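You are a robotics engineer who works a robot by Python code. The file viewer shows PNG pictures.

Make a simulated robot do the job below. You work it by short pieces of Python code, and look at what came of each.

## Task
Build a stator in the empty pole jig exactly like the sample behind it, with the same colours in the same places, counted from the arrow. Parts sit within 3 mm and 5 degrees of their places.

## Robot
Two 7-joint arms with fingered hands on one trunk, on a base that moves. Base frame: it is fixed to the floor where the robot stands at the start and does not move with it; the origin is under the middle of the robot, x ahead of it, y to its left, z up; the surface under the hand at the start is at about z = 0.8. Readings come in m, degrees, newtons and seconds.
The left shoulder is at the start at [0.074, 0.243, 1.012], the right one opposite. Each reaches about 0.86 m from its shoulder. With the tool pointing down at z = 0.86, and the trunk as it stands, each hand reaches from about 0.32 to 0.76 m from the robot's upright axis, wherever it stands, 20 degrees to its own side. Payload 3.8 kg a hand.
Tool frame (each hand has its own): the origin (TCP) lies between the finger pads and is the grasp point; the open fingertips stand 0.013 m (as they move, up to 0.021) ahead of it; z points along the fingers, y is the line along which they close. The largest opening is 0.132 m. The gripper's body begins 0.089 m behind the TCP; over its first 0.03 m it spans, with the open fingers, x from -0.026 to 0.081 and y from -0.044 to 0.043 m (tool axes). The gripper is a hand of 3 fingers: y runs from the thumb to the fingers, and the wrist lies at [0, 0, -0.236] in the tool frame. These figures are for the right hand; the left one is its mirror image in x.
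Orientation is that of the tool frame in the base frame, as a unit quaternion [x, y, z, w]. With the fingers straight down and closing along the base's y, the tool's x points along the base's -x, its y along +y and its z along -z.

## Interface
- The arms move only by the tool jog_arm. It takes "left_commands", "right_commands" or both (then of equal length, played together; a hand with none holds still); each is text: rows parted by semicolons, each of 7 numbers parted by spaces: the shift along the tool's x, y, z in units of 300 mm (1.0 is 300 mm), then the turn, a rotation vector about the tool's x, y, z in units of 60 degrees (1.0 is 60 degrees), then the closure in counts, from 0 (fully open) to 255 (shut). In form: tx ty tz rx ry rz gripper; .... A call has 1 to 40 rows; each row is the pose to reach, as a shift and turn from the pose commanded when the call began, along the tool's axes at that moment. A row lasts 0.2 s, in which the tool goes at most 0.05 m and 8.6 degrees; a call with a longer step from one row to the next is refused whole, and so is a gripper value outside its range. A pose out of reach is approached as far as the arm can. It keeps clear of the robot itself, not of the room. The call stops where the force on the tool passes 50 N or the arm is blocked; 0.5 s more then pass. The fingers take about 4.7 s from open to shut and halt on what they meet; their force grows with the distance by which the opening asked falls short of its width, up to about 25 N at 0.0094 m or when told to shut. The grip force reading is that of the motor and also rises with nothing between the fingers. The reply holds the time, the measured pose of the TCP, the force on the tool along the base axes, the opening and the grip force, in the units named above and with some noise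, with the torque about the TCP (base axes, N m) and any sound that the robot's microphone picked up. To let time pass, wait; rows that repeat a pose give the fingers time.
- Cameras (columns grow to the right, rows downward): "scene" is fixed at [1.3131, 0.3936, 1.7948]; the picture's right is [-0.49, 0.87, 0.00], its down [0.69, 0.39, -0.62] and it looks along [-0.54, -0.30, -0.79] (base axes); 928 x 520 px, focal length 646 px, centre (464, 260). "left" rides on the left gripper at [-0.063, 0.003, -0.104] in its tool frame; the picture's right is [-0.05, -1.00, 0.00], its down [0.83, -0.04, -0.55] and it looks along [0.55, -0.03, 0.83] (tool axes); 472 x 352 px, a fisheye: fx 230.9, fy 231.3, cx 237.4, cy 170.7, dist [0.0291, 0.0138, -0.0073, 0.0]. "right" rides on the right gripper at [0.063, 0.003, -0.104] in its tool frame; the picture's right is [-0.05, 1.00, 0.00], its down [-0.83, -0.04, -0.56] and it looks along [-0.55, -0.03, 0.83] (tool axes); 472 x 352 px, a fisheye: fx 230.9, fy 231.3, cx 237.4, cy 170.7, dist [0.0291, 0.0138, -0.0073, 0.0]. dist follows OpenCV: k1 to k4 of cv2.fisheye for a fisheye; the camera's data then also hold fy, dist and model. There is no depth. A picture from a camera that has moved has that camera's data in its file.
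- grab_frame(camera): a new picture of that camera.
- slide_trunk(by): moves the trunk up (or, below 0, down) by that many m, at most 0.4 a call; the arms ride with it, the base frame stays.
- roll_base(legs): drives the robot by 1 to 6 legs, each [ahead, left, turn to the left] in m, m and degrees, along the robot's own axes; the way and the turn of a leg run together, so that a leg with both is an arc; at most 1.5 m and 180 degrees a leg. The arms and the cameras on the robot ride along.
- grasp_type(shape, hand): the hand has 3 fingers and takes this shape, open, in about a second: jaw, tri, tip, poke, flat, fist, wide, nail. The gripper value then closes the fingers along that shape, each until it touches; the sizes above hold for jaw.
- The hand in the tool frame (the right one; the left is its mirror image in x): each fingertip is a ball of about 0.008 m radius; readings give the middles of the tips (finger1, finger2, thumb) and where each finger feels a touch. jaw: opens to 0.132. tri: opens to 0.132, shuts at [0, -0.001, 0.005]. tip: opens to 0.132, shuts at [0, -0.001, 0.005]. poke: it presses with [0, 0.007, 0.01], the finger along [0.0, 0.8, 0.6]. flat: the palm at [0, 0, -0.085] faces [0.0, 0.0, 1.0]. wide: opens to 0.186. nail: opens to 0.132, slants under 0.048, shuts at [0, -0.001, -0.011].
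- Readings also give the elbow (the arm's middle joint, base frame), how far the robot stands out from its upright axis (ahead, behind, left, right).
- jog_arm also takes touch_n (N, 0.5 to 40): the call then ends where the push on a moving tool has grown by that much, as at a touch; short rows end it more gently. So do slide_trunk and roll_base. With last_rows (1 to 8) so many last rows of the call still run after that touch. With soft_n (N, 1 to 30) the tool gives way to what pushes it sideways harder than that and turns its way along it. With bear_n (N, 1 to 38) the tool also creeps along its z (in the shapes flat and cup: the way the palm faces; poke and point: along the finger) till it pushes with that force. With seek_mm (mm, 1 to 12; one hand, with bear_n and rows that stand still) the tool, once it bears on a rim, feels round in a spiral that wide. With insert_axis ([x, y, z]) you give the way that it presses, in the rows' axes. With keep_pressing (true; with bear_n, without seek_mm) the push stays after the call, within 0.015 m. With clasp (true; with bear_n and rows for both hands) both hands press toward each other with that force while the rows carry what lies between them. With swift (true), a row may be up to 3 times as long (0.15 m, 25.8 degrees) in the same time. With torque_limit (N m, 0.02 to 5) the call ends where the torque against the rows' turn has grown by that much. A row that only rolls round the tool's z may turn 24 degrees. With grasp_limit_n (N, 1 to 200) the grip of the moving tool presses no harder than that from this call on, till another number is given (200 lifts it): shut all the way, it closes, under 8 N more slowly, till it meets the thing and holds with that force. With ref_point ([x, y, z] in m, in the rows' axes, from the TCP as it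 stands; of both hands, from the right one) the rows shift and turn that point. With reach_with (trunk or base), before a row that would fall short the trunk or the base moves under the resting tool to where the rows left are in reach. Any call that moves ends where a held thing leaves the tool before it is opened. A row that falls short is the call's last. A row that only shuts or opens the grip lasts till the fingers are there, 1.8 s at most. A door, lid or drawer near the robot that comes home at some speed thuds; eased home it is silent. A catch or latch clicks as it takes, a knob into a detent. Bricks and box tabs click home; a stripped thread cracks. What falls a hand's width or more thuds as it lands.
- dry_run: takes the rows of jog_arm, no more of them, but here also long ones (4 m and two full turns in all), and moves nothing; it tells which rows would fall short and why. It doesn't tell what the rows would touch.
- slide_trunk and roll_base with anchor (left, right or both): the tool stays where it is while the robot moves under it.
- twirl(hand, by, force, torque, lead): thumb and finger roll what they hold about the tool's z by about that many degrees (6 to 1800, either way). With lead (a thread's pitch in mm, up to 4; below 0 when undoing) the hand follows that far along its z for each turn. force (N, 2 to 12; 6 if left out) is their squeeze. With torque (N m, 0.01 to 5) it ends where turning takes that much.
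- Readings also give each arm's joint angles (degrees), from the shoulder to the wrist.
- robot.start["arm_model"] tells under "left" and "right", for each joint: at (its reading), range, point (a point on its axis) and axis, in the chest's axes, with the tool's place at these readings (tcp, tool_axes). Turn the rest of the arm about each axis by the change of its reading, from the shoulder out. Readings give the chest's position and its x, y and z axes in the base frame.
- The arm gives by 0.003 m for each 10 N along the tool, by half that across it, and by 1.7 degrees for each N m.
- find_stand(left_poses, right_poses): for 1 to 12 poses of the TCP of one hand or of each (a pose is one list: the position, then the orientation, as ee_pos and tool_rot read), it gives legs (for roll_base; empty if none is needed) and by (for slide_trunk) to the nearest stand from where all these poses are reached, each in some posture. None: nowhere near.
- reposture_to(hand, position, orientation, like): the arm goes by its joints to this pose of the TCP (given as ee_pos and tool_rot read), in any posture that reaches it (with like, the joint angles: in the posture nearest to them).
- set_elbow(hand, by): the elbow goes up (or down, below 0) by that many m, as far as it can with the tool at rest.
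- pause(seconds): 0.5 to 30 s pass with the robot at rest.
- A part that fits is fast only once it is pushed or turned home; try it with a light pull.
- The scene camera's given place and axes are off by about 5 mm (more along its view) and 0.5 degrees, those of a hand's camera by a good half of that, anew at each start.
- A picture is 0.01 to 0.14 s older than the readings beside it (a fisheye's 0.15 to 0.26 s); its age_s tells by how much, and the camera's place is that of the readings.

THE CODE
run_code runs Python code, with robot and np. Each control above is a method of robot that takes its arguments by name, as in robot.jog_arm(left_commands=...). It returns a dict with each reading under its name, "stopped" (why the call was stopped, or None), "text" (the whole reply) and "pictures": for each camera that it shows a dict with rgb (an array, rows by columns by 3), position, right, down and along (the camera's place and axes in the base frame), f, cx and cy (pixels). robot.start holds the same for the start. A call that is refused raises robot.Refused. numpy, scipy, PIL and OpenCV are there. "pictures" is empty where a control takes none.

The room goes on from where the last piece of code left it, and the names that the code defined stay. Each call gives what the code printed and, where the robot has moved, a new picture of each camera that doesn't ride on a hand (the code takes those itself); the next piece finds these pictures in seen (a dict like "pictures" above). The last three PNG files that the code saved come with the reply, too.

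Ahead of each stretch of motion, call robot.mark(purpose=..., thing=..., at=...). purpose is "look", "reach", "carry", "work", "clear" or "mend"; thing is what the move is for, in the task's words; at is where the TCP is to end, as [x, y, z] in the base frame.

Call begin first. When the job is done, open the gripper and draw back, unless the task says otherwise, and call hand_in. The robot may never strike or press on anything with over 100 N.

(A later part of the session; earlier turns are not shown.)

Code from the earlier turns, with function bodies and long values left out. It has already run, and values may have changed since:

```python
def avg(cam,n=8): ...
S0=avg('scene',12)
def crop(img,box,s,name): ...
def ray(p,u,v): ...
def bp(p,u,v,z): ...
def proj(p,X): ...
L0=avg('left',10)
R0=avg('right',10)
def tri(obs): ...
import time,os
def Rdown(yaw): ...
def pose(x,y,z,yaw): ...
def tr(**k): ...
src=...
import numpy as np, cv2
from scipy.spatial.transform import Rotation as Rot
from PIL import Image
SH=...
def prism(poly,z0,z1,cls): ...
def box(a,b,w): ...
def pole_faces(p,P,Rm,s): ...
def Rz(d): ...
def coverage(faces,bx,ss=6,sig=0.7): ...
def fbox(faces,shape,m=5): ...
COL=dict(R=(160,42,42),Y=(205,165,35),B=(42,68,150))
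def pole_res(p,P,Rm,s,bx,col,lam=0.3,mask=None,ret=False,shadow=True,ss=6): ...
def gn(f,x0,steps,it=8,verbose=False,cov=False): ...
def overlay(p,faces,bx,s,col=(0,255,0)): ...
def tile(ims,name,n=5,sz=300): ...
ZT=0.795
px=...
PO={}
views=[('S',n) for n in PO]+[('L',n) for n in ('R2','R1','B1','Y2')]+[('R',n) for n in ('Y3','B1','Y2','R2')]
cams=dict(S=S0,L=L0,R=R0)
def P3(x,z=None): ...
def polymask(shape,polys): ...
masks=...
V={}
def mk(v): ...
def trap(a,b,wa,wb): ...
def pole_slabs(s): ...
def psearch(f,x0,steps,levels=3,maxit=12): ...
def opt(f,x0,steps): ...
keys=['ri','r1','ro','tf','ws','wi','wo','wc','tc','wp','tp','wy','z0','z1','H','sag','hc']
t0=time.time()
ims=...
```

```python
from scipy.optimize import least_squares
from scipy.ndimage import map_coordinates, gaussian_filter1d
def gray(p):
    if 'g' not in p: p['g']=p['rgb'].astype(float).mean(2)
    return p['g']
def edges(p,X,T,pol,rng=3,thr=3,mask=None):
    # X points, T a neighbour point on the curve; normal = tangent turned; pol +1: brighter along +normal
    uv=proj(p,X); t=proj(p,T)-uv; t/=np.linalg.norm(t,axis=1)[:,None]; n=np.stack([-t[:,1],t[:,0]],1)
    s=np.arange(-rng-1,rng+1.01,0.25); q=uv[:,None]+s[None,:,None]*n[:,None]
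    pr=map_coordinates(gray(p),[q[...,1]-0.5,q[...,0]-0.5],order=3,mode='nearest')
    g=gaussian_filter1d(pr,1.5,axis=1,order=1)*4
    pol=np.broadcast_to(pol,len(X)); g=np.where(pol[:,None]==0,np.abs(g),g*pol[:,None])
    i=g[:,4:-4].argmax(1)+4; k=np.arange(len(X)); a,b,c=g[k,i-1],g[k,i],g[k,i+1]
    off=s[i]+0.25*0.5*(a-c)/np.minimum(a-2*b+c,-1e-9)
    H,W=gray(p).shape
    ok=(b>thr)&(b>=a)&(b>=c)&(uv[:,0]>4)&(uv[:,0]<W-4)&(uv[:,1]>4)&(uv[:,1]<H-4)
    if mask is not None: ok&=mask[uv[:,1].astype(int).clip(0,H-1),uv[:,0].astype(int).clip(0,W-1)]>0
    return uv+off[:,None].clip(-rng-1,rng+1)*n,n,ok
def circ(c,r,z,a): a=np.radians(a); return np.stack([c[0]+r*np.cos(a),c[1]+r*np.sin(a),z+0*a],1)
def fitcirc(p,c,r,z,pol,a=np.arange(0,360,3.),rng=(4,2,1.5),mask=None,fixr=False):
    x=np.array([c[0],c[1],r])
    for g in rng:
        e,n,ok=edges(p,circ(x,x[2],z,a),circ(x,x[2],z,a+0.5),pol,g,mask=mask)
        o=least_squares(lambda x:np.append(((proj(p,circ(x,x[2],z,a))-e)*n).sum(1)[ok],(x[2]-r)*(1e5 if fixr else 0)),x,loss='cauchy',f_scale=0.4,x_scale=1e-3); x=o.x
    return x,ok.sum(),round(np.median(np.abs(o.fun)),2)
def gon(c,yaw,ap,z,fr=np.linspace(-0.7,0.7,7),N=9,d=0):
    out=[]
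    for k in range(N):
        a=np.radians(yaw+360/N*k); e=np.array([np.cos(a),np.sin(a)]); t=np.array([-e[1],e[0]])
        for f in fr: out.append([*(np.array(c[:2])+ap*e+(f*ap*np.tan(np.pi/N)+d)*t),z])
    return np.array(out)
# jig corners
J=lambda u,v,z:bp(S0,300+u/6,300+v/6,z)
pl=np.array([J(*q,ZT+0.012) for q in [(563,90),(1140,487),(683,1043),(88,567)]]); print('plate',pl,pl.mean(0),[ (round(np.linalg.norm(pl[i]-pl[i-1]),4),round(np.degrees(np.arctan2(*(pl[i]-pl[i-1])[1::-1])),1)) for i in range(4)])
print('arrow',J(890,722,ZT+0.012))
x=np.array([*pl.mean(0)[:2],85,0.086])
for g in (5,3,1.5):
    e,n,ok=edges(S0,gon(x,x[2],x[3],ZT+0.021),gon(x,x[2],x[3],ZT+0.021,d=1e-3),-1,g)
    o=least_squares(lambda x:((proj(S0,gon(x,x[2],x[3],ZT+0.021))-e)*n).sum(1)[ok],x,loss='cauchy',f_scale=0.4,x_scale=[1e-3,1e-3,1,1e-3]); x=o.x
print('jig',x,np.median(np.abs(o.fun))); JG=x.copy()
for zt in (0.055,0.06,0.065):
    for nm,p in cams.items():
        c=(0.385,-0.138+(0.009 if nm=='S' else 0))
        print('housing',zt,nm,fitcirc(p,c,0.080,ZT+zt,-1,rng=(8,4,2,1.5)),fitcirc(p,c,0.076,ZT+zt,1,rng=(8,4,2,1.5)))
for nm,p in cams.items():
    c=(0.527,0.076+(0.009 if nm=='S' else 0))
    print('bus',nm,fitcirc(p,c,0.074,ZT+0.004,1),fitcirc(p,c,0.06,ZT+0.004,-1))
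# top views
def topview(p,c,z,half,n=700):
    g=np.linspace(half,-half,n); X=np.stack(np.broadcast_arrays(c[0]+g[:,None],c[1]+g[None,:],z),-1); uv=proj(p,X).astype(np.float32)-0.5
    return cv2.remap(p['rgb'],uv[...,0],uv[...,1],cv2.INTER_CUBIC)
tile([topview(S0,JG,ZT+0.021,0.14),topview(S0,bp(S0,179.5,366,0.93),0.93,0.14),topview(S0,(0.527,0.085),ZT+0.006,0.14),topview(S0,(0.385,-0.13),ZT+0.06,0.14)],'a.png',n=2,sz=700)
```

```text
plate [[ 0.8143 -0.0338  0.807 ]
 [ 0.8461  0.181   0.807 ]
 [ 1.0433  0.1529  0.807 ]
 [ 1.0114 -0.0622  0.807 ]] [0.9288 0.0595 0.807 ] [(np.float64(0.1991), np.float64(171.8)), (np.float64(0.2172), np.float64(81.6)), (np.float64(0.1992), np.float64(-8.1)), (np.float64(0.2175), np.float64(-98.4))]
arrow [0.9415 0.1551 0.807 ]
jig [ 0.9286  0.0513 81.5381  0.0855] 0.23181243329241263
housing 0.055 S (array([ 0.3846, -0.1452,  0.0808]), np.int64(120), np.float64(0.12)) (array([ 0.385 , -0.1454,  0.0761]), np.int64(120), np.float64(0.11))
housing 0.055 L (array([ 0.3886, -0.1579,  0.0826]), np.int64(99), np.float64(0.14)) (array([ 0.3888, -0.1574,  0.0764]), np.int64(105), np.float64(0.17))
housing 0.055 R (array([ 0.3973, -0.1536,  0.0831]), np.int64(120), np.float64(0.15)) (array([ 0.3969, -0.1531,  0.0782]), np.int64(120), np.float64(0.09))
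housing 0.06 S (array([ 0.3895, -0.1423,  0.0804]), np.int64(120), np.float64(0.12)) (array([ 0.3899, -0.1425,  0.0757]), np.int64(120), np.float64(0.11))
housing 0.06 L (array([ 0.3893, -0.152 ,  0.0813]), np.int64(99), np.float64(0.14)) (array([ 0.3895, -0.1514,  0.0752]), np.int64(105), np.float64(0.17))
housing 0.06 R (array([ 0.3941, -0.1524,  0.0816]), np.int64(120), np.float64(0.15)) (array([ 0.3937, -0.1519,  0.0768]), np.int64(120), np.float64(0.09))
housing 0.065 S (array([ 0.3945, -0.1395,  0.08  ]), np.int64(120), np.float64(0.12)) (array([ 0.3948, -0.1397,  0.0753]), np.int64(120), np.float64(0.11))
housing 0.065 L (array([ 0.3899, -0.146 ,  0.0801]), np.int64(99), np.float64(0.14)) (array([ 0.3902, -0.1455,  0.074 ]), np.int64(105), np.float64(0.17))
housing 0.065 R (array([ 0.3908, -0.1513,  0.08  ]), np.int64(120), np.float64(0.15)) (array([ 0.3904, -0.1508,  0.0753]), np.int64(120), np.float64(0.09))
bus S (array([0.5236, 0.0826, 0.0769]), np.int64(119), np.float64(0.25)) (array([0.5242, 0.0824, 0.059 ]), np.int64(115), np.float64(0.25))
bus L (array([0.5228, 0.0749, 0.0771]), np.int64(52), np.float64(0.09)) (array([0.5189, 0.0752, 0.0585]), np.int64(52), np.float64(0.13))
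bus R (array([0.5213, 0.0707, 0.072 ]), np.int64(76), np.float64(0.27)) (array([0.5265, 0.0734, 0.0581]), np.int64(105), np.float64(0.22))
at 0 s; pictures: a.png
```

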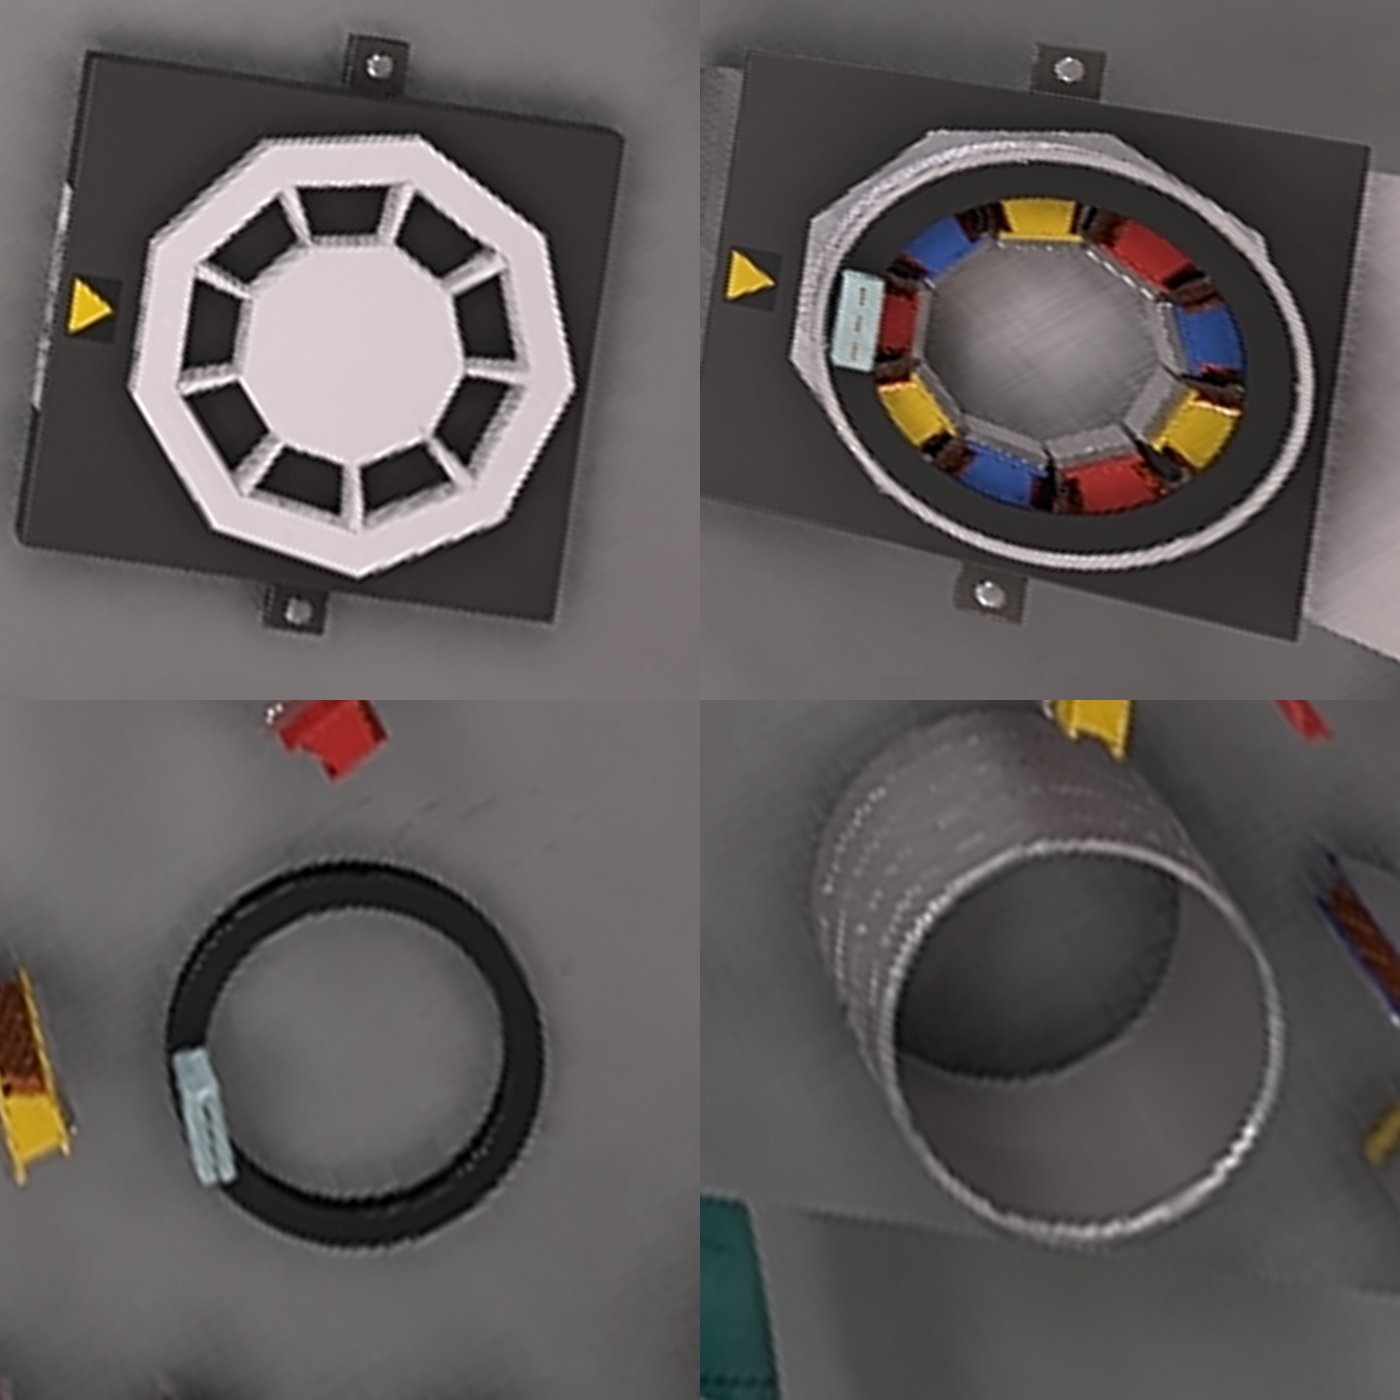

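```python
AM=robot.start['arm_model']
def rod(a,t):
    K=np.array([[0,-a[2],a[1]],[a[2],0,-a[0]],[-a[1],a[0],0]]); return np.eye(3)+np.sin(t)*K+(1-np.cos(t))*K@K
AMn={h:dict(at=np.array(m['at']),rg=np.array(m['range']),pt=np.array(m['point']),ax=np.array([np.array(a)/np.linalg.norm(a) for a in m['axis']]),tcp=np.array(m['tcp']),T=np.array(m['tool_axes']).T) for h,m in AM.items()}
def chest(st): return np.array(st['chest position']),np.array(st['chest axes']).T
def fk(h,q,ch):
    m=AMn[h]; t,R=ch[0].copy(),ch[1].copy(); pts=[];axs=[]
    for i in range(7):
        pts.append(R@m['pt'][i]+t); axs.append(R@m['ax'][i])
        Ri=rod(m['ax'][i],np.radians(q[i]-m['at'][i])); t=t+R@(m['pt'][i]-Ri@m['pt'][i]); R=R@Ri
    return R@m['tcp']+t,R@m['T'],np.array(pts),np.array(axs)
def ik(h,P,Rt,ch,q0,ez=None,it=40):
    q=np.array(q0,float); rg=AMn[h]['rg']
    for k in range(it):
        p,R,pts,axs=fk(h,q,ch)
        e=np.r_[P-p,0.3*cv2.Rodrigues(Rt@R.T)[0].ravel()]; Jm=np.vstack([np.cross(axs,p-pts).T,0.3*axs.T]); e0=np.linalg.norm(e)
        if ez is not None:
            je=np.cross(axs,pts[3]-pts)[:,2]; je[3:]=0; Jm=np.vstack([Jm,0.05*je]); e=np.r_[e,0.05*(ez-pts[3][2])]
        d=np.linalg.solve(Jm.T@Jm+2e-5*np.eye(7),Jm.T@e); d=np.degrees(d); d*=min(1,20/max(np.abs(d).max(),1e-9))
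        q=q+d; q[:6]=np.clip(q[:6],rg[:6,0],rg[:6,1])
        if np.abs(d).max()<0.05: break
    return q,e0,pts[3]
ST=robot.start
for h in ('left','right'):
    p,R,pts,_=fk(h,ST[h+'_joint angles'],chest(ST)); print(p,ST[h+'_ee_pos'],pts[3],pts[1])
C0=np.array([0.311,0.305]); TH=-8.4; EU=Rz(TH)[:2,0]; EW=-Rz(TH)[:2,1]
uw=lambda P:np.array([(np.asarray(P)[:2]-C0)@EU,(np.asarray(P)[:2]-C0)@EW]); xy=lambda u,w:C0+u*EU+w*EW
def chest_at(x,y,hd,up=0,pitch=31,fw=0.0554):
    return np.array([x,y,0])+Rz(hd)@np.array([fw,0.004,1.0234+up]),Rz(hd)@Rot.from_euler('y',pitch,degrees=True).as_matrix()
PW={n:V['S',n][0]+[0.0,-0.009,0] for n in PO}
PW['Y3']=np.array([0.2885,-0.325,231.9]); PW['B3']=np.array([0.3935,-0.3035,329.6])
for n in PW: print(n,PW[n],uw(PW[n]))
print('jig',uw(JG-[0,0.008,0,0]),'panel',uw([0.209,-0.382]),uw([0.454,-0.4077]),uw(bp(S0,0,390,ZT)-[0,0.009,0]),uw(bp(S0,370,115,ZT)-[0,0.01,0]),'wall',uw([0.042,-0.381]),uw([0.225,-0.401]),'side',uw([-0.43,0.27]),uw([-0.29,1.17]),'robot',uw([0,0]))
for (u,w,hd) in [(-0.25,0.15,-60),(-0.25,0.2,-60),(-0.25,0.17,-55)]:
  x,y=xy(u,w); ch=chest_at(x,y,hd); print('stand',x,y,hd)
  for h,n in (('right','Y3'),('left','B3')):
    for z in (0.835,0.95):
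      for dz in (-0.1,0.0,0.08):
        q,e,el=ik(h,np.array([*PW[n][:2],z]),Rdown(PW[n][2]),ch,[120,40,-50,80,-40,100,0],ez=z+0.236+dz)
        print(h,z,dz,q.round(),round(e,4),uw(el).round(3),el[2].round(3))
```

```text
[0.373  0.2342 1.0751] [0.3725, 0.2339, 1.0766] [0.1737 0.4465 1.2423] [0.0741 0.2432 1.0108]
[ 0.289  -0.0962  1.0066] [0.2887, -0.0964, 1.0083] [ 0.398  -0.335   1.1001] [ 0.0988 -0.233   1.0302]
B1 [  0.354    0.0325 314.2412] [0.0824 0.2633]
R1 [  0.3641   0.1392 321.8861] [0.0768 0.1562]
R2 [  0.3815   0.234  258.4996] [0.0801 0.06  ]
Y1 [  0.5416   0.2124 104.5331] [0.2416 0.0579]
R3 [ 0.6877  0.0954 37.8996] [0.4033 0.1524]
B2 [  0.7286   0.1877 176.4396] [0.4303 0.055 ]
Y3 [  0.2885  -0.325  231.9   ] [0.0698 0.6265]
B3 [  0.3935  -0.3035 329.6   ] [0.1705 0.5899]
Y2 [  0.5234  -0.1589 264.2426] [0.2779 0.4279]
jig [0.6492 0.1687] panel [-0.0005  0.6945] [0.2456 0.6842] [1.0662 0.7038] [0.1541 0.6992] wall [-0.1659  0.7179] [0.0181 0.711 ] side [-0.7279  0.1429] [-0.7209 -0.7679] robot [-0.2631  0.3472]
stand 0.0417694624748912 0.1931299071961547 -60
right 0.835 -0.1 [ 104.   36.  -46.   82. -106.  111.  -49.] 0.0 [-0.211  0.652] 0.971
right 0.835 0.0 [123.  45. -79.  82. -82.  89. -48.] 0.0 [-0.227  0.663] 1.071
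right 0.835 0.08 [ 141.   44. -108.   82.  -63.   72.  -53.] 0.0 [-0.218  0.636] 1.151
right 0.95 -0.1 [125.  42. -60.  75. -86. 109. -49.] 0.0 [-0.211  0.652] 1.086
right 0.95 0.0 [147.  46. -99.  75. -60.  87. -56.] 0.0 [-0.229  0.624] 1.186
right 0.95 0.08 [ 168.   33. -143.   75.  -23.   69.  -76.] 0.0 [-0.204  0.535] 1.266
left 0.835 -0.1 [ 105.   32.  -43.   71. -112.  112.  -96.] 0.0 [0.221 0.313] 0.971
left 0.835 0.0 [124.  42. -80.  72. -82.  89. -93.] 0.0 [0.238 0.298] 1.071
left 0.835 0.08 [ 142.   40. -114.   72.  -57.   71. -100.] 0.0 [0.205 0.304] 1.151
left 0.95 -0.1 [125.  38. -59.  64. -90. 110. -96.] 0.0 [0.221 0.313] 1.086
left 0.95 0.0 [ 148.   41. -105.   64.  -56.   87. -103.] 0.0 [0.195 0.292] 1.186
left 0.95 0.08 [ 166.   26. -147.   64.  -13.   72. -124.] 0.0431 [0.101 0.305] 1.251
stand 0.034465311046770614 0.14366629054800528 -60
right 0.835 -0.1 [ 105.   34.  -49.   89. -103.  111.  -40.] 0.0 [-0.203  0.697] 0.971
right 0.835 0.0 [123.  43. -78.  89. -83.  89. -39.] 0.0 [-0.218  0.708] 1.071
right 0.835 0.08 [ 141.   43. -104.   89.  -66.   72.  -44.] 0.0 [-0.213  0.683] 1.151
right 0.95 -0.1 [125.  40. -59.  82. -84. 109. -40.] 0.0 [-0.203  0.697] 1.086
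right 0.95 0.0 [146.  45. -94.  83. -61.  87. -47.] 0.0 [-0.226  0.672] 1.186
right 0.95 0.08 [ 167.   37. -130.   82.  -33.   70.  -63.] 0.0 [-0.217  0.597] 1.266
left 0.835 -0.1 [ 102.   41.  -46.   87. -103.  111.  -88.] 0.0 [0.257 0.322] 0.971
left 0.835 0.0 [121.  51. -78.  87. -82.  89. -87.] 0.0 [0.27  0.308] 1.071
left 0.835 0.08 [ 140.   50. -107.   87.  -65.   72.  -92.] 0.0 [0.243 0.311] 1.151
left 0.95 -0.1 [123.  48. -60.  80. -84. 109. -88.] 0.0 [0.257 0.322] 1.086
left 0.95 0.0 [146.  52. -99.  81. -61.  87. -95.] 0.0 [0.233 0.297] 1.186
left 0.95 0.08 [ 168.   41. -138.   80.  -31.   70. -112.] 0.0 [0.155 0.302] 1.266
stand 0.03884780190364297 0.17334446053689492 -55
right 0.835 -0.1 [ 102.   43.  -47.   91. -101.  111.  -42.] 0.0 [-0.205  0.689] 0.971
right 0.835 0.0 [121.  53. -78.  92. -83.  89. -41.] 0.0 [-0.221  0.698] 1.071
right 0.835 0.08 [ 140.   52. -106.   92.  -67.   72.  -46.] 0.0 [-0.215  0.673] 1.151
right 0.95 -0.1 [123.  49. -59.  85. -83. 109. -42.] 0.0 [-0.205  0.688] 1.086
right 0.95 0.0 [146.  54. -97.  85. -62.  87. -49.] 0.0 [-0.227  0.662] 1.186
right 0.95 0.08 [ 167.   44. -134.   85.  -36.   70.  -64.] 0.0 [-0.216  0.591] 1.266
left 0.835 -0.1 [ 107.   27.  -44.   70. -113.  112.  -98.] 0.0 [0.214 0.311] 0.971
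left 0.835 0.0 [125.  37. -80.  71. -82.  89. -95.] 0.0 [0.231 0.297] 1.071
left 0.835 0.08 [ 143.   35. -113.   71.  -56.   71. -102.] 0.0 [0.198 0.303] 1.151
left 0.95 -0.1 [127.  33. -59.  63. -91. 110. -97.] 0.0 [0.214 0.312] 1.086
left 0.95 0.0 [ 148.   37. -104.   63.  -55.   87. -104.] 0.0 [0.188 0.291] 1.186
left 0.95 0.08 [ 167.   22. -147.   62.  -10.   73. -126.] 0.0386 [0.091 0.307] 1.248
at 0 s; pictures: none, as the robot has not moved
```

```python
for z in (0.5,0.6,0.7,0.8,0.9): print(z,[bp(S0,*uv,z)[:2].round(3) for uv in [(642,138),(622,187),(590,172),(527,140),(660,122),(615,140)]],[bp(L0,*uv,z)[:2].round(3) for uv in [(255,205),(261,155),(280,155)]])
def chest_at(x,y,hd,up=0,pitch=31,fw=0.0515):
    return np.array([x,y,0])+Rz(hd)@np.array([fw,0.0,1.0234+up]),Rz(hd)@Rot.from_euler('y',pitch,degrees=True).as_matrix()
JC=np.array([0.9286,0.044]); JY=81.6
PK={k:(JY+40*k)%360 for k in range(9)}
wrap=lambda a:(a+180)%360-180
def look_stand(u,w,hd,dz=-0.03):
    x,y=xy(u,w); ch=chest_at(x,y,hd); print('stand',u,w,hd,round(x,3),round(y,3)); out=[]
    T=[('right',n,PW[n][:2],PW[n][2]) for n in ('B1','R1','R2','Y1','R3','B2','Y2')]+[('right','hous',(0.392,-0.151),180),('right','bus',(0.512,0.14),100)]
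    T+=[('right','p%d%s'%(PK[k],'RYB'[k%3]),JC+Rz(PK[k])[:2,0]*0.058,PK[k]) for k in range(9)]+[('left','Lp%d'%PK[k],JC+Rz(PK[k])[:2,0]*0.058,PK[k]) for k in (2,5,8)]
    for h,n,P,a in T:
        s=n+':'
        for z in (0.835,0.92):
            q,e,el=ik(h,np.array([*P,z]),Rdown(a),ch,[120,40,-50,80,-60,100,0],ez=z+0.236+dz)
            s+=' j2 %d j4 %d j7 %d%s'%(q[1],q[3],wrap(q[6]),'!' if e>0.002 else '')
        out.append(s+' d%.2f'%np.hypot(P[0]-x,P[1]-y))
    for i in range(0,len(out),3): print('   '+' | '.join(out[i:i+3]))
look_stand(0.5,-0.27,-80); look_stand(0.45,-0.27,-88); look_stand(0.52,-0.29,-66); look_stand(0.42,-0.28,-66)
```

```text
0.5 [array([-0.23 ,  0.133]), array([-0.009,  0.155]), array([-0.02 ,  0.054]), array([-0.054, -0.161]), array([-0.326,  0.156]), array([-0.182,  0.067])] [array([-0.178,  0.132]), array([0.05 , 0.134]), array([0.054, 0.069])]
0.6 [array([-0.111,  0.154]), array([0.093, 0.173]), array([0.083, 0.08 ]), array([ 0.052, -0.119]), array([-0.2  ,  0.175]), array([-0.067,  0.092])] [array([-0.088,  0.148]), array([0.107, 0.149]), array([0.11 , 0.093])]
0.7 [array([0.008, 0.174]), array([0.195, 0.191]), array([0.186, 0.106]), array([ 0.157, -0.076]), array([-0.073,  0.193]), array([0.049, 0.117])] [array([0.002, 0.163]), array([0.163, 0.165]), array([0.166, 0.118])]
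0.8 [array([0.127, 0.194]), array([0.297, 0.21 ]), array([0.289, 0.133]), array([ 0.263, -0.033]), array([0.053, 0.211]), array([0.164, 0.142])] [array([0.092, 0.179]), array([0.219, 0.18 ]), array([0.222, 0.143])]
0.9 [array([0.247, 0.214]), array([0.4  , 0.228]), array([0.392, 0.159]), array([0.368, 0.01 ]), array([0.18, 0.23]), array([0.28 , 0.168])] [array([0.182, 0.194]), array([0.276, 0.195]), array([0.278, 0.168])]
stand 0.5 -0.27 -80 0.845 0.499
   B1: j2 130 j4 101 j7 149 j2 125 j4 98 j7 146 d0.68 | R1: j2 146 j4 122 j7 142 j2 144 j4 118 j7 139 d0.60 | R2: j2 147 j4 138 j7 -156! j2 147 j4 133 j7 -160! d0.53
   Y1: j2 143 j4 144 j7 39! j2 141 j4 144 j7 35! d0.42 | R3: j2 84 j4 137 j7 138 j2 91 j4 133 j7 134 d0.43 | B2: j2 74 j4 144 j7 26! j2 80 j4 144 j7 21! d0.33
   Y2: j2 80 j4 72 j7 -147 j2 82 j4 68 j7 -151 d0.73 | hous: j2 86 j4 59 j7 -83 j2 88 j4 53 j7 -88 d0.79 | bus: j2 134 j4 142 j7 38 j2 132 j4 137 j7 34 d0.49
   p81R: j2 38 j4 110 j7 116 j2 42 j4 106 j7 113 d0.41 | p121Y: j2 45 j4 115 j7 74 j2 49 j4 111 j7 71 d0.41 | p161B: j2 50 j4 114 j7 27 j2 54 j4 110 j7 24 d0.44
   p201R: j2 50 j4 106 j7 -19 j2 53 j4 102 j7 -22 d0.48 | p241Y: j2 45 j4 96 j7 -64 j2 48 j4 92 j7 -67 d0.51 | p281B: j2 38 j4 88 j7 -105 j2 41 j4 84 j7 -108 d0.52
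   p321R: j2 33 j4 86 j7 -142 j2 36 j4 82 j7 -145 d0.51 | p1Y: j2 31 j4 91 j7 -175 j2 34 j4 87 j7 -178 d0.48 | p41B: j2 33 j4 100 j7 152 j2 36 j4 96 j7 149 d0.44
   Lp161: j2 34 j4 100 j7 154 j2 37 j4 97 j7 151 d0.44 | Lp281: j2 40 j4 89 j7 -102 j2 43 j4 85 j7 -105 d0.52 | Lp41: j2 51 j4 115 j7 31 j2 55 j4 111 j7 28 d0.44
stand 0.45 -0.27 -88 0.796 0.506
   B1: j2 97 j4 101 j7 161 j2 107 j4 100 j7 158 d0.65 | R1: j2 130 j4 125 j7 157 j2 126 j4 121 j7 154 d0.57 | R2: j2 144 j4 143 j7 -138 j2 143 j4 137 j7 -143 d0.50
   Y1: j2 95 j4 144 j7 63! j2 108 j4 144 j7 58! d0.39 | R3: j2 64 j4 126 j7 141 j2 68 j4 122 j7 138 d0.42 | B2: j2 54 j4 139 j7 26 j2 59 j4 134 j7 22 d0.33
   Y2: j2 61 j4 62 j7 -145 j2 62 j4 56 j7 -149 d0.72 | hous: j2 69 j4 54 j7 -79 j2 70 j4 47 j7 -83 d0.77 | bus: j2 95 j4 137 j7 54 j2 106 j4 134 j7 50 d0.46
   p81R: j2 20 j4 90 j7 107 j2 23 j4 86 j7 104 d0.43 | p121Y: j2 27 j4 97 j7 67 j2 30 j4 93 j7 64 d0.43 | p161B: j2 31 j4 96 j7 21 j2 34 j4 92 j7 18 d0.45
   p201R: j2 30 j4 87 j7 -26 j2 33 j4 83 j7 -29 d0.49 | p241Y: j2 24 j4 74 j7 -72 j2 27 j4 70 j7 -76 d0.52 | p281B: j2 16 j4 63 j7 -116 j2 19 j4 58 j7 -119 d0.54
   p321R: j2 11 j4 59 j7 -154 j2 13 j4 54 j7 -158 d0.53 | p1Y: j2 10 j4 66 j7 173 j2 13 j4 61 j7 169 d0.50 | p41B: j2 14 j4 78 j7 141 j2 17 j4 74 j7 138 d0.46
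   Lp161: j2 52 j4 113 j7 155 j2 56 j4 109 j7 152 d0.45 | Lp281: j2 58 j4 100 j7 -102 j2 62 j4 96 j7 -105 d0.54 | Lp41: j2 70 j4 124 j7 28 j2 74 j4 120 j7 24 d0.46
stand 0.52 -0.29 -66 0.868 0.516
   B1: j2 147 j4 96 j7 138 j2 143 j4 93 j7 135 d0.71 | R1: j2 147 j4 119 j7 131! j2 147 j4 114 j7 127! d0.63 | R2: j2 147 j4 140 j7 -170! j2 147 j4 134 j7 -174! d0.56
   Y1: j2 147 j4 144 j7 24! j2 147 j4 144 j7 17! d0.45 | R3: j2 125 j4 144 j7 128! j2 121 j4 140 j7 125 d0.46 | B2: j2 96 j4 144 j7 16! j2 115 j4 144 j7 8! d0.36
   Y2: j2 97 j4 75 j7 -152 j2 105 j4 72 j7 -155 d0.76 | hous: j2 97 j4 55 j7 -90 j2 108 j4 52 j7 -94 d0.82 | bus: j2 147 j4 141 j7 22! j2 147 j4 136 j7 18! d0.52
   p81R: j2 61 j4 125 j7 122 j2 65 j4 121 j7 118 d0.42 | p121Y: j2 68 j4 129 j7 78 j2 73 j4 125 j7 75 d0.42 | p161B: j2 74 j4 127 j7 30 j2 78 j4 123 j7 27 d0.45
   p201R: j2 74 j4 120 j7 -17 j2 78 j4 116 j7 -20 d0.49 | p241Y: j2 69 j4 111 j7 -61 j2 73 j4 107 j7 -64 d0.52 | p281B: j2 63 j4 104 j7 -100 j2 66 j4 101 j7 -103 d0.53
   p321R: j2 57 j4 103 j7 -135 j2 60 j4 99 j7 -138 d0.52 | p1Y: j2 54 j4 108 j7 -168 j2 58 j4 104 j7 -171 d0.49 | p41B: j2 56 j4 116 j7 158 j2 60 j4 112 j7 155 d0.45
   Lp161: j2 11 j4 76 j7 140 j2 14 j4 72 j7 137 d0.45 | Lp281: j2 13 j4 60 j7 -117 j2 15 j4 55 j7 -121 d0.53 | Lp41: j2 28 j4 94 j7 20 j2 31 j4 90 j7 17 d0.45
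stand 0.42 -0.28 -66 0.767 0.521
   B1: j2 144 j4 113 j7 157 j2 141 j4 109 j7 154 d0.64 | R1: j2 147 j4 134 j7 150! j2 147 j4 129 j7 146! d0.56 | R2: j2 147 j4 144 j7 -145! j2 147 j4 144 j7 -154! d0.48
   Y1: j2 147 j4 144 j7 51! j2 147 j4 144 j7 46! d0.38 | R3: j2 89 j4 140 j7 150 j2 96 j4 136 j7 145 d0.43 | B2: j2 75 j4 144 j7 39! j2 81 j4 144 j7 34! d0.34
   Y2: j2 92 j4 82 j7 -138 j2 97 j4 79 j7 -141 d0.72 | hous: j2 97 j4 72 j7 -72 j2 107 j4 70 j7 -75 d0.77 | bus: j2 144 j4 144 j7 49! j2 143 j4 144 j7 44! d0.46
   p81R: j2 44 j4 106 j7 120 j2 48 j4 102 j7 117 d0.45 | p121Y: j2 51 j4 113 j7 79 j2 55 j4 109 j7 76 d0.45 | p161B: j2 56 j4 112 j7 33 j2 60 j4 108 j7 30 d0.47
   p201R: j2 57 j4 105 j7 -13 j2 60 j4 101 j7 -16 d0.51 | p241Y: j2 52 j4 95 j7 -59 j2 55 j4 91 j7 -62 d0.54 | p281B: j2 45 j4 86 j7 -101 j2 48 j4 82 j7 -104 d0.56
   p321R: j2 40 j4 83 j7 -138 j2 42 j4 78 j7 -141 d0.55 | p1Y: j2 37 j4 87 j7 -172 j2 40 j4 83 j7 -175 d0.52 | p41B: j2 39 j4 96 j7 155 j2 42 j4 92 j7 152 d0.48
   Lp161: j2 26 j4 87 j7 135 j2 29 j4 83 j7 132 d0.47 | Lp281: j2 26 j4 68 j7 -123 j2 28 j4 63 j7 -127 d0.56 | Lp41: j2 42 j4 99 j7 10 j2 45 j4 95 j7 7 d0.48
at 0 s; pictures: none, as the robot has not moved
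```

```python
look_stand(0.49,-0.29,-98.4); look_stand(0.48,-0.235,-98.4);look_stand(0.51,-0.27,-103)
for z in (0.835,0.925):
  x,y=xy(-0.245,0.09); ch=chest_at(x,y,-65)
  for h,n in (('right','Y3'),('left','B3')):
    q,e,el=ik(h,np.array([*PW[n][:2],z]),Rdown(PW[n][2]),ch,[120,40,-50,80,-40,100,0],ez=z+0.236-0.03)
    print(x,y,h,z,q.round(),round(e,4),uw(el).round(3),el[2].round(3))
print('bin',[uw(bp(S0,*uv,z)-[0,0.009,0]).round(3) for uv,z in [((352,283),ZT),((288,266),ZT),((347,245),0.92),((271,225),0.92),((327,143),0.92),((390,157),0.92),((395,205),ZT)]])
```

```text
stand 0.49 -0.29 -98.4 0.838 0.52
   B1: j2 85 j4 87 j7 152 j2 89 j4 83 j7 149 d0.69 | R1: j2 96 j4 110 j7 152 j2 107 j4 108 j7 149 d0.61 | R2: j2 128 j4 130 j7 -142 j2 123 j4 126 j7 -145 d0.54
   Y1: j2 90 j4 141 j7 51 j2 98 j4 137 j7 47 d0.43 | R3: j2 57 j4 116 j7 128 j2 60 j4 112 j7 125 d0.45 | B2: j2 51 j4 132 j7 11 j2 56 j4 127 j7 7 d0.35
   Y2: j2 32 j4 20 j7 -170 j2 37 j4 22 j7 -169! d0.75 | hous: j2 36 j4 2 j7 -108! j2 39 j4 2 j7 -107! d0.81 | bus: j2 87 j4 126 j7 43 j2 93 j4 122 j7 40 d0.50
   p81R: j2 14 j4 85 j7 97 j2 18 j4 81 j7 94 d0.43 | p121Y: j2 21 j4 91 j7 56 j2 24 j4 87 j7 53 d0.43 | p161B: j2 24 j4 88 j7 10 j2 27 j4 84 j7 7 d0.46
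   p201R: j2 22 j4 77 j7 -37 j2 25 j4 73 j7 -40 d0.50 | p241Y: j2 14 j4 63 j7 -84 j2 17 j4 58 j7 -88 d0.53 | p281B: j2 6 j4 50 j7 -128 j2 8 j4 44 j7 -133 d0.54
   p321R: j2 1 j4 48 j7 -166 j2 3 j4 41 j7 -171 d0.53 | p1Y: j2 2 j4 58 j7 162 j2 5 j4 52 j7 158 d0.50 | p41B: j2 7 j4 72 j7 131 j2 11 j4 68 j7 128 d0.46
   Lp161: j2 59 j4 116 j7 162 j2 63 j4 112 j7 159 d0.46 | Lp281: j2 67 j4 106 j7 -96 j2 70 j4 102 j7 -99 d0.54 | Lp41: j2 77 j4 128 j7 35 j2 82 j4 124 j7 32 d0.46
stand 0.48 -0.235 -98.4 0.82 0.467
   B1: j2 91 j4 101 j7 159 j2 97 j4 98 j7 156 d0.64 | R1: j2 122 j4 123 j7 155! j2 116 j4 119 j7 152 d0.56 | R2: j2 135 j4 141 j7 -140 j2 133 j4 136 j7 -144 d0.50
   Y1: j2 91 j4 144 j7 60! j2 100 j4 144 j7 54! d0.38 | R3: j2 56 j4 126 j7 139 j2 60 j4 122 j7 136 d0.39 | B2: j2 46 j4 139 j7 24 j2 51 j4 135 j7 20 d0.29
   Y2: j2 50 j4 59 j7 -148 j2 51 j4 54 j7 -152 d0.69 | hous: j2 59 j4 50 j7 -81 j2 59 j4 43 j7 -86 d0.75 | bus: j2 90 j4 137 j7 51 j2 97 j4 133 j7 47 d0.45
   p81R: j2 11 j4 91 j7 106 j2 15 j4 88 j7 104 d0.38 | p121Y: j2 18 j4 98 j7 66 j2 22 j4 94 j7 63 d0.38 | p161B: j2 22 j4 96 j7 20 j2 26 j4 93 j7 17 d0.41
   p201R: j2 21 j4 88 j7 -27 j2 25 j4 84 j7 -29 d0.45 | p241Y: j2 15 j4 75 j7 -73 j2 19 j4 71 j7 -76 d0.48 | p281B: j2 8 j4 64 j7 -116 j2 11 j4 59 j7 -120 d0.49
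   p321R: j2 2 j4 61 j7 -154 j2 5 j4 56 j7 -157 d0.48 | p1Y: j2 2 j4 68 j7 172 j2 5 j4 63 j7 169 d0.45 | p41B: j2 5 j4 80 j7 141 j2 9 j4 76 j7 138 d0.41
   Lp161: j2 62 j4 128 j7 171 j2 67 j4 124 j7 167 d0.41 | Lp281: j2 73 j4 119 j7 -89 j2 77 j4 115 j7 -92 d0.49 | Lp41: j2 82 j4 140 j7 42 j2 88 j4 135 j7 37 d0.41
stand 0.51 -0.27 -103 0.855 0.498
   B1: j2 82 j4 86 j7 150 j2 85 j4 82 j7 147 d0.68 | R1: j2 95 j4 109 j7 149 j2 103 j4 107 j7 146 d0.61 | R2: j2 125 j4 128 j7 -145! j2 120 j4 125 j7 -148 d0.54
   Y1: j2 88 j4 141 j7 48 j2 96 j4 137 j7 44 d0.42 | R3: j2 54 j4 117 j7 127 j2 58 j4 113 j7 124 d0.44 | B2: j2 50 j4 134 j7 10 j2 54 j4 129 j7 6 d0.33
   Y2: j2 30 j4 22 j7 -170 j2 26 j4 6 j7 -179! d0.74 | hous: j2 33 j4 2 j7 -109! j2 35 j4 2 j7 -108! d0.80 | bus: j2 85 j4 126 j7 41 j2 91 j4 122 j7 37 d0.50
   p81R: j2 12 j4 88 j7 98 j2 16 j4 84 j7 95 d0.40 | p121Y: j2 19 j4 93 j7 56 j2 22 j4 90 j7 54 d0.41 | p161B: j2 22 j4 91 j7 10 j2 25 j4 87 j7 7 d0.44
   p201R: j2 20 j4 80 j7 -37 j2 23 j4 76 j7 -40 d0.48 | p241Y: j2 13 j4 67 j7 -83 j2 15 j4 62 j7 -87 d0.51 | p281B: j2 4 j4 55 j7 -126 j2 7 j4 50 j7 -130 d0.52
   p321R: j2 0 j4 53 j7 -164 j2 2 j4 47 j7 -168 d0.50 | p1Y: j2 1 j4 62 j7 164 j2 4 j4 58 j7 160 d0.47 | p41B: j2 5 j4 76 j7 133 j2 9 j4 72 j7 130 d0.43
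   Lp161: j2 62 j4 123 j7 170 j2 67 j4 119 j7 167 d0.44 | Lp281: j2 73 j4 114 j7 -88 j2 77 j4 110 j7 -92 d0.52 | Lp41: j2 81 j4 136 j7 43 j2 87 j4 131 j7 39 d0.43
0.05548080585345083 0.2517558320311219 right 0.835 [119.  35. -69.  62. -91.  96. -63.] 0.0 [-0.224  0.582] 1.041
0.05548080585345083 0.2517558320311219 left 0.835 [119.  37. -69.  57. -92.  96. -99.] 0.0 [0.209 0.295] 1.041
0.05548080585345083 0.2517558320311219 right 0.925 [137.  36. -88.  57. -71.  94. -68.] 0.0 [-0.221  0.561] 1.131
0.05548080585345083 0.2517558320311219 left 0.925 [ 136.   38.  -91.   51.  -70.   94. -104.] 0.0 [0.187 0.293] 1.131
bin [array([0.538, 0.388]), array([0.585, 0.515]), array([0.539, 0.375]), array([0.589, 0.516]), array([0.373, 0.592]), array([0.326, 0.465]), array([0.336, 0.458])]
at 0 s; pictures: none, as the robot has not moved
```

```python
LOG=[]; PICS={}
def show(st,hs=('left','right')):
    print('t',st['clock'],'stopped',st['stopped'],'base',st['robot x, y, heading'],'chest',st['chest position'])
    for h in hs:
        R=Rot.from_quat(st[h+'_tool_rot']).as_matrix()
        print(' ',h,st[h+'_ee_pos'],'yaw %.2f'%(np.degrees(np.arctan2(R[1,1],R[0,1]))%360),'tilt',np.degrees(R[:2,2]).round(2),'F',st[h+'_contact_force'],'T',st[h+'_torque'],'open',st[h+'_opening'],'grip',st[h+'_gripper_force'],'\n     q',st[h+'_joint angles'],'elbow uw',uw(st[h+'_elbow']).round(3),st[h+'_elbow'][2])
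    ex={k:v for k,v in st.items() if k not in robot.start}
    if ex: print('  extra',ex)
def meas(st,h): return np.array(st[h+'_ee_pos']),Rot.from_quat(st[h+'_tool_rot']).as_matrix()
x,y=xy(-0.243,0.078); print(x,y)
robot.mark(purpose='reach',thing='far yellow and blue poles',at=[0.289,-0.325,0.844])
ST=robot.roll_base(legs=[[float(x),float(y),0],[0,0,-65]])
show(ST); print(ST['text']); print(ST['pictures'].keys())
L1=avg('left',6); R1=avg('right',6)
tile([L1['rgb'],R1['rgb']],'a.png',n=2,sz=800)
```

```text
0.05921234686212575 0.26333493396955293
t 6.3 stopped stopped in leg 1: the robot was blocked (the scanner: something stands in the base's way); the commanded pose is now the measured one base [0.0391, 0.1704, 0.2] chest [0.0913, 0.1735, 1.0251]
  left [0.4116, 0.4065, 1.0767] yaw 90.11 tilt [-0.    0.11] F [-0.1, -0.5, 0.1] T [0.01, 0.0, -0.02] open 0.1318 grip 0.0 
     q [16.8, 137.2, 49.3, 105.2, -40.2, 99.0, -39.3] elbow uw [-0.145 -0.297] 1.2437
  right [0.3269, 0.0767, 1.0082] yaw 90.00 tilt [0. 0.] F [-0.4, 1.2, -1.3] T [-0.01, -0.01, 0.02] open 0.1318 grip 0.2 
     q [123.3, 50.0, -34.4, 130.0, -52.0, 115.2, -150.3] elbow uw [0.191 0.443] 1.1011
  extra {'stops so far': 1, 'stopped in leg 1': "the robot was blocked (the scanner: something stands in the base's way); the commanded pose is now the measured one"}
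clock: 6.3
left_ee_pos: [0.4116, 0.4065, 1.0767]
left_tool_rot: [-0.001, 1.0, 0.001, 0.0]
left_contact_force: [-0.1, -0.5, 0.1]
left_torque: [0.01, 0.0, -0.02]
left_opening: 0.1318
left_gripper_force: 0.0
left_shape: jaw
left_fingertips: [[-0.0112, 0.0733, 0.0044], [0.0122, 0.0743, 0.0048], [0.0001, -0.0755, 0.005]]
left_joint angles: [16.8, 137.2, 49.3, 105.2, -40.2, 99.0, -39.3]
left_elbow: [0.2108, 0.6201, 1.2437]
right_ee_pos: [0.3269, 0.0767, 1.0082]
right_tool_rot: [0.0, 1.0, 0.0, 0.0]
right_contact_force: [-0.4, 1.2, -1.3]
right_torque: [-0.01, -0.01, 0.02]
right_opening: 0.1318
right_gripper_force: 0.2
right_shape: jaw
right_fingertips: [[0.0118, 0.0745, 0.0061], [-0.012, 0.0742, 0.0055], [-0.0003, -0.0743, 0.0044]]
right_joint angles: [123.3, 50.0, -34.4, 130.0, -52.0, 115.2, -150.3]
right_elbow: [0.4351, -0.1613, 1.1011]
trunk travel left (down, up): [-0.324, 0.157]
robot x, y, heading: [0.0391, 0.1704, 0.2]
stands out: [0.474, 0.284, 0.524, 0.408]
chest position: [0.0913, 0.1735, 1.0251]
chest axes: [[0.8574, 0.0, -0.5146], [0.0, 1.0, 0.0], [0.5146, 0.0, 0.8574]]
stops so far: 1
stopped in leg 1: the robot was blocked (the scanner: something stands in the base's way); the commanded pose is now the measured one
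dict_keys([])
at 6 s; pictures: scene, a.png
```

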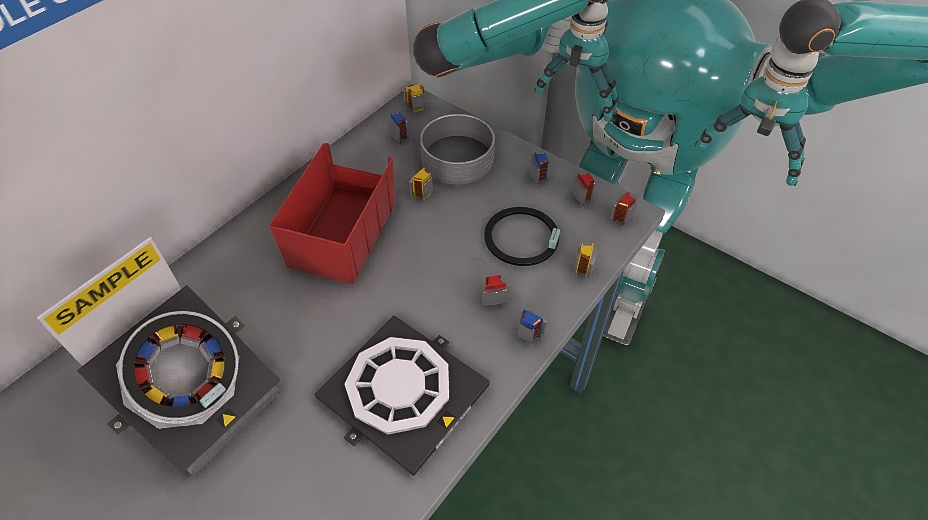

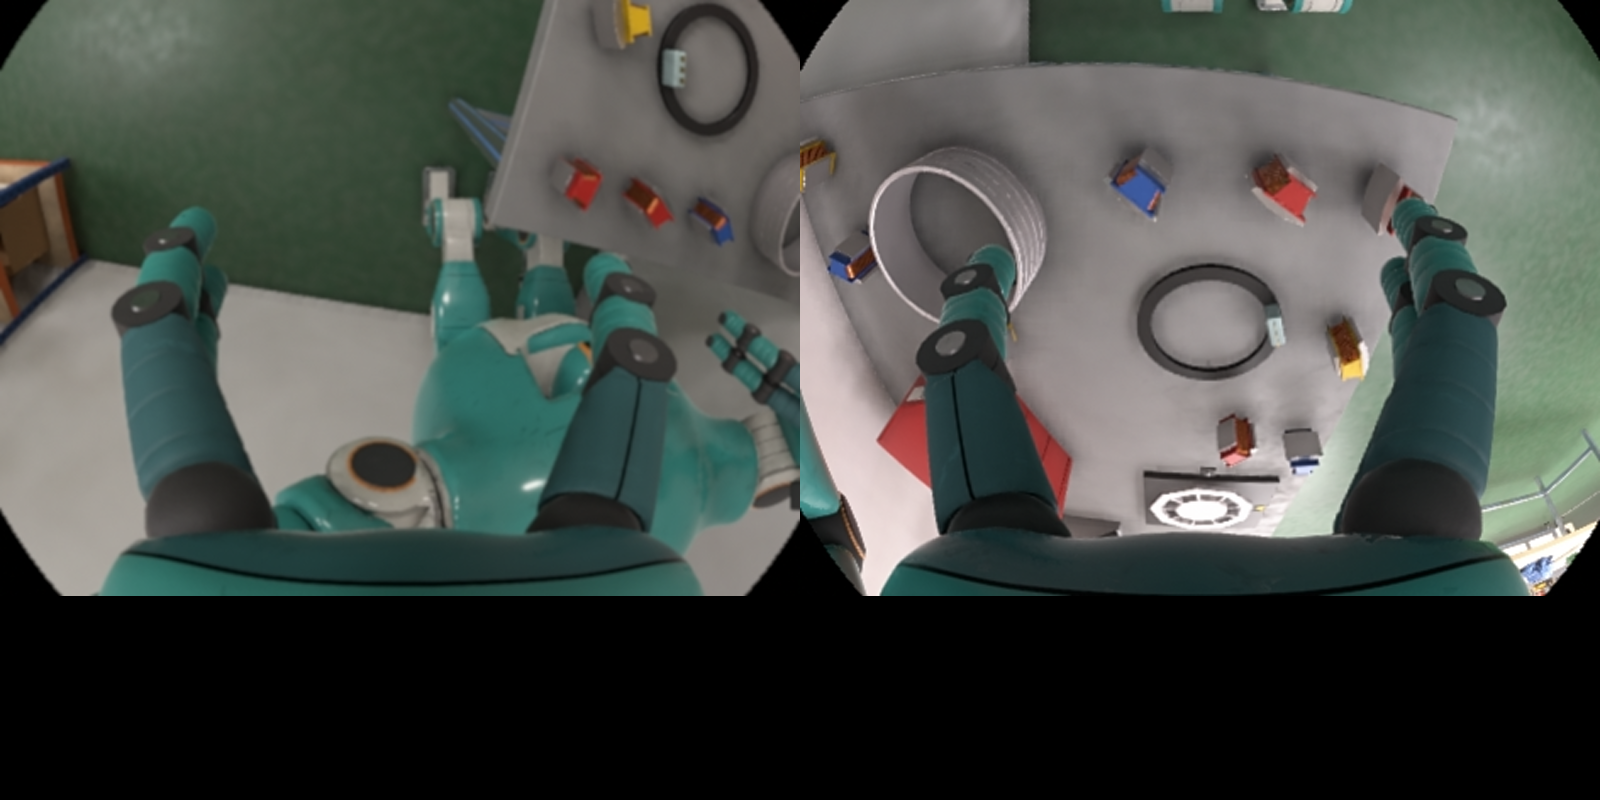

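```python
S1=avg('scene',6); S1['sig']=0.55; L1['sig']=1.1; R1['sig']=0.7
crop(S1['rgb'],(520,120,760,420),4,'a.png'); crop(L1['rgb'],(200,0,472,220),5,'b.png'); crop(R1['rgb'],(150,60,400,330),5,'c.png')
print('axis',uw([0.0398,0.1733]))
print('toe',[(bp(S1,*uv,0.03).round(3),uw(bp(S1,*uv,0.03)).round(3)) for uv in [(606,340),(629,345)]],[bp(L1,*uv,0.03).round(3) for uv in [(250,98),(268,99)]])
print('leg',[uw(bp(S1,*uv,0)-[0,0.012,0]).round(3) for uv in [(570,386),(578,392),(585,389)]],[uw(bp(L1,*uv,0)).round(3) for uv in [(265,63),(269,58)]])
print('bar',[uw(bp(R0,u,v,z)).round(3) for u,v in [(176,41),(176,46),(316,53)] for z in (0,0.15,0.3)])
tr(right_poses=[pose(0.2885,-0.325,0.84,232),pose(0.2885,-0.325,0.93,232)],left_poses=[pose(0.3935,-0.3035,0.84,330),pose(0.3935,-0.3035,0.93,330)])
for xx in (0.8,0.84,0.88): tr(right_poses=[pose(xx,-0.05,0.85,180)])
```

```text
axis [-0.2491  0.1699]
toe [(array([0.172, 0.266, 0.03 ]), array([-0.132,  0.059])), (array([0.153, 0.335, 0.03 ]), array([-0.16 , -0.007]))] [array([0.151, 0.329, 0.03 ]), array([0.152, 0.237, 0.03 ])]
leg [array([0.06 , 0.081]), array([0.063, 0.051]), array([0.041, 0.039])] [array([0.026, 0.036]), array([0.056, 0.049])]
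bar [array([0.028, 0.687]), array([0.021, 0.649]), array([0.014, 0.611]), array([0.052, 0.686]), array([0.041, 0.649]), array([0.031, 0.611]), array([0.016, 0.03 ]), array([0.011, 0.081]), array([0.005, 0.132])]
legs: [[0.0, -0.225, 0.0], [0.0, 0.0, -30.0]]
by: 0.0
legs: [[0.075, -0.225, 0.0], [0.0, 0.0, 30.0]]
by: 0.0
legs: [[0.45, 0.375, 0.0]]
by: 0.0
legs: [[0.45, 0.375, 0.0]]
by: 0.0
at 6 s; pictures: scene, a.png, b.png, c.png
```

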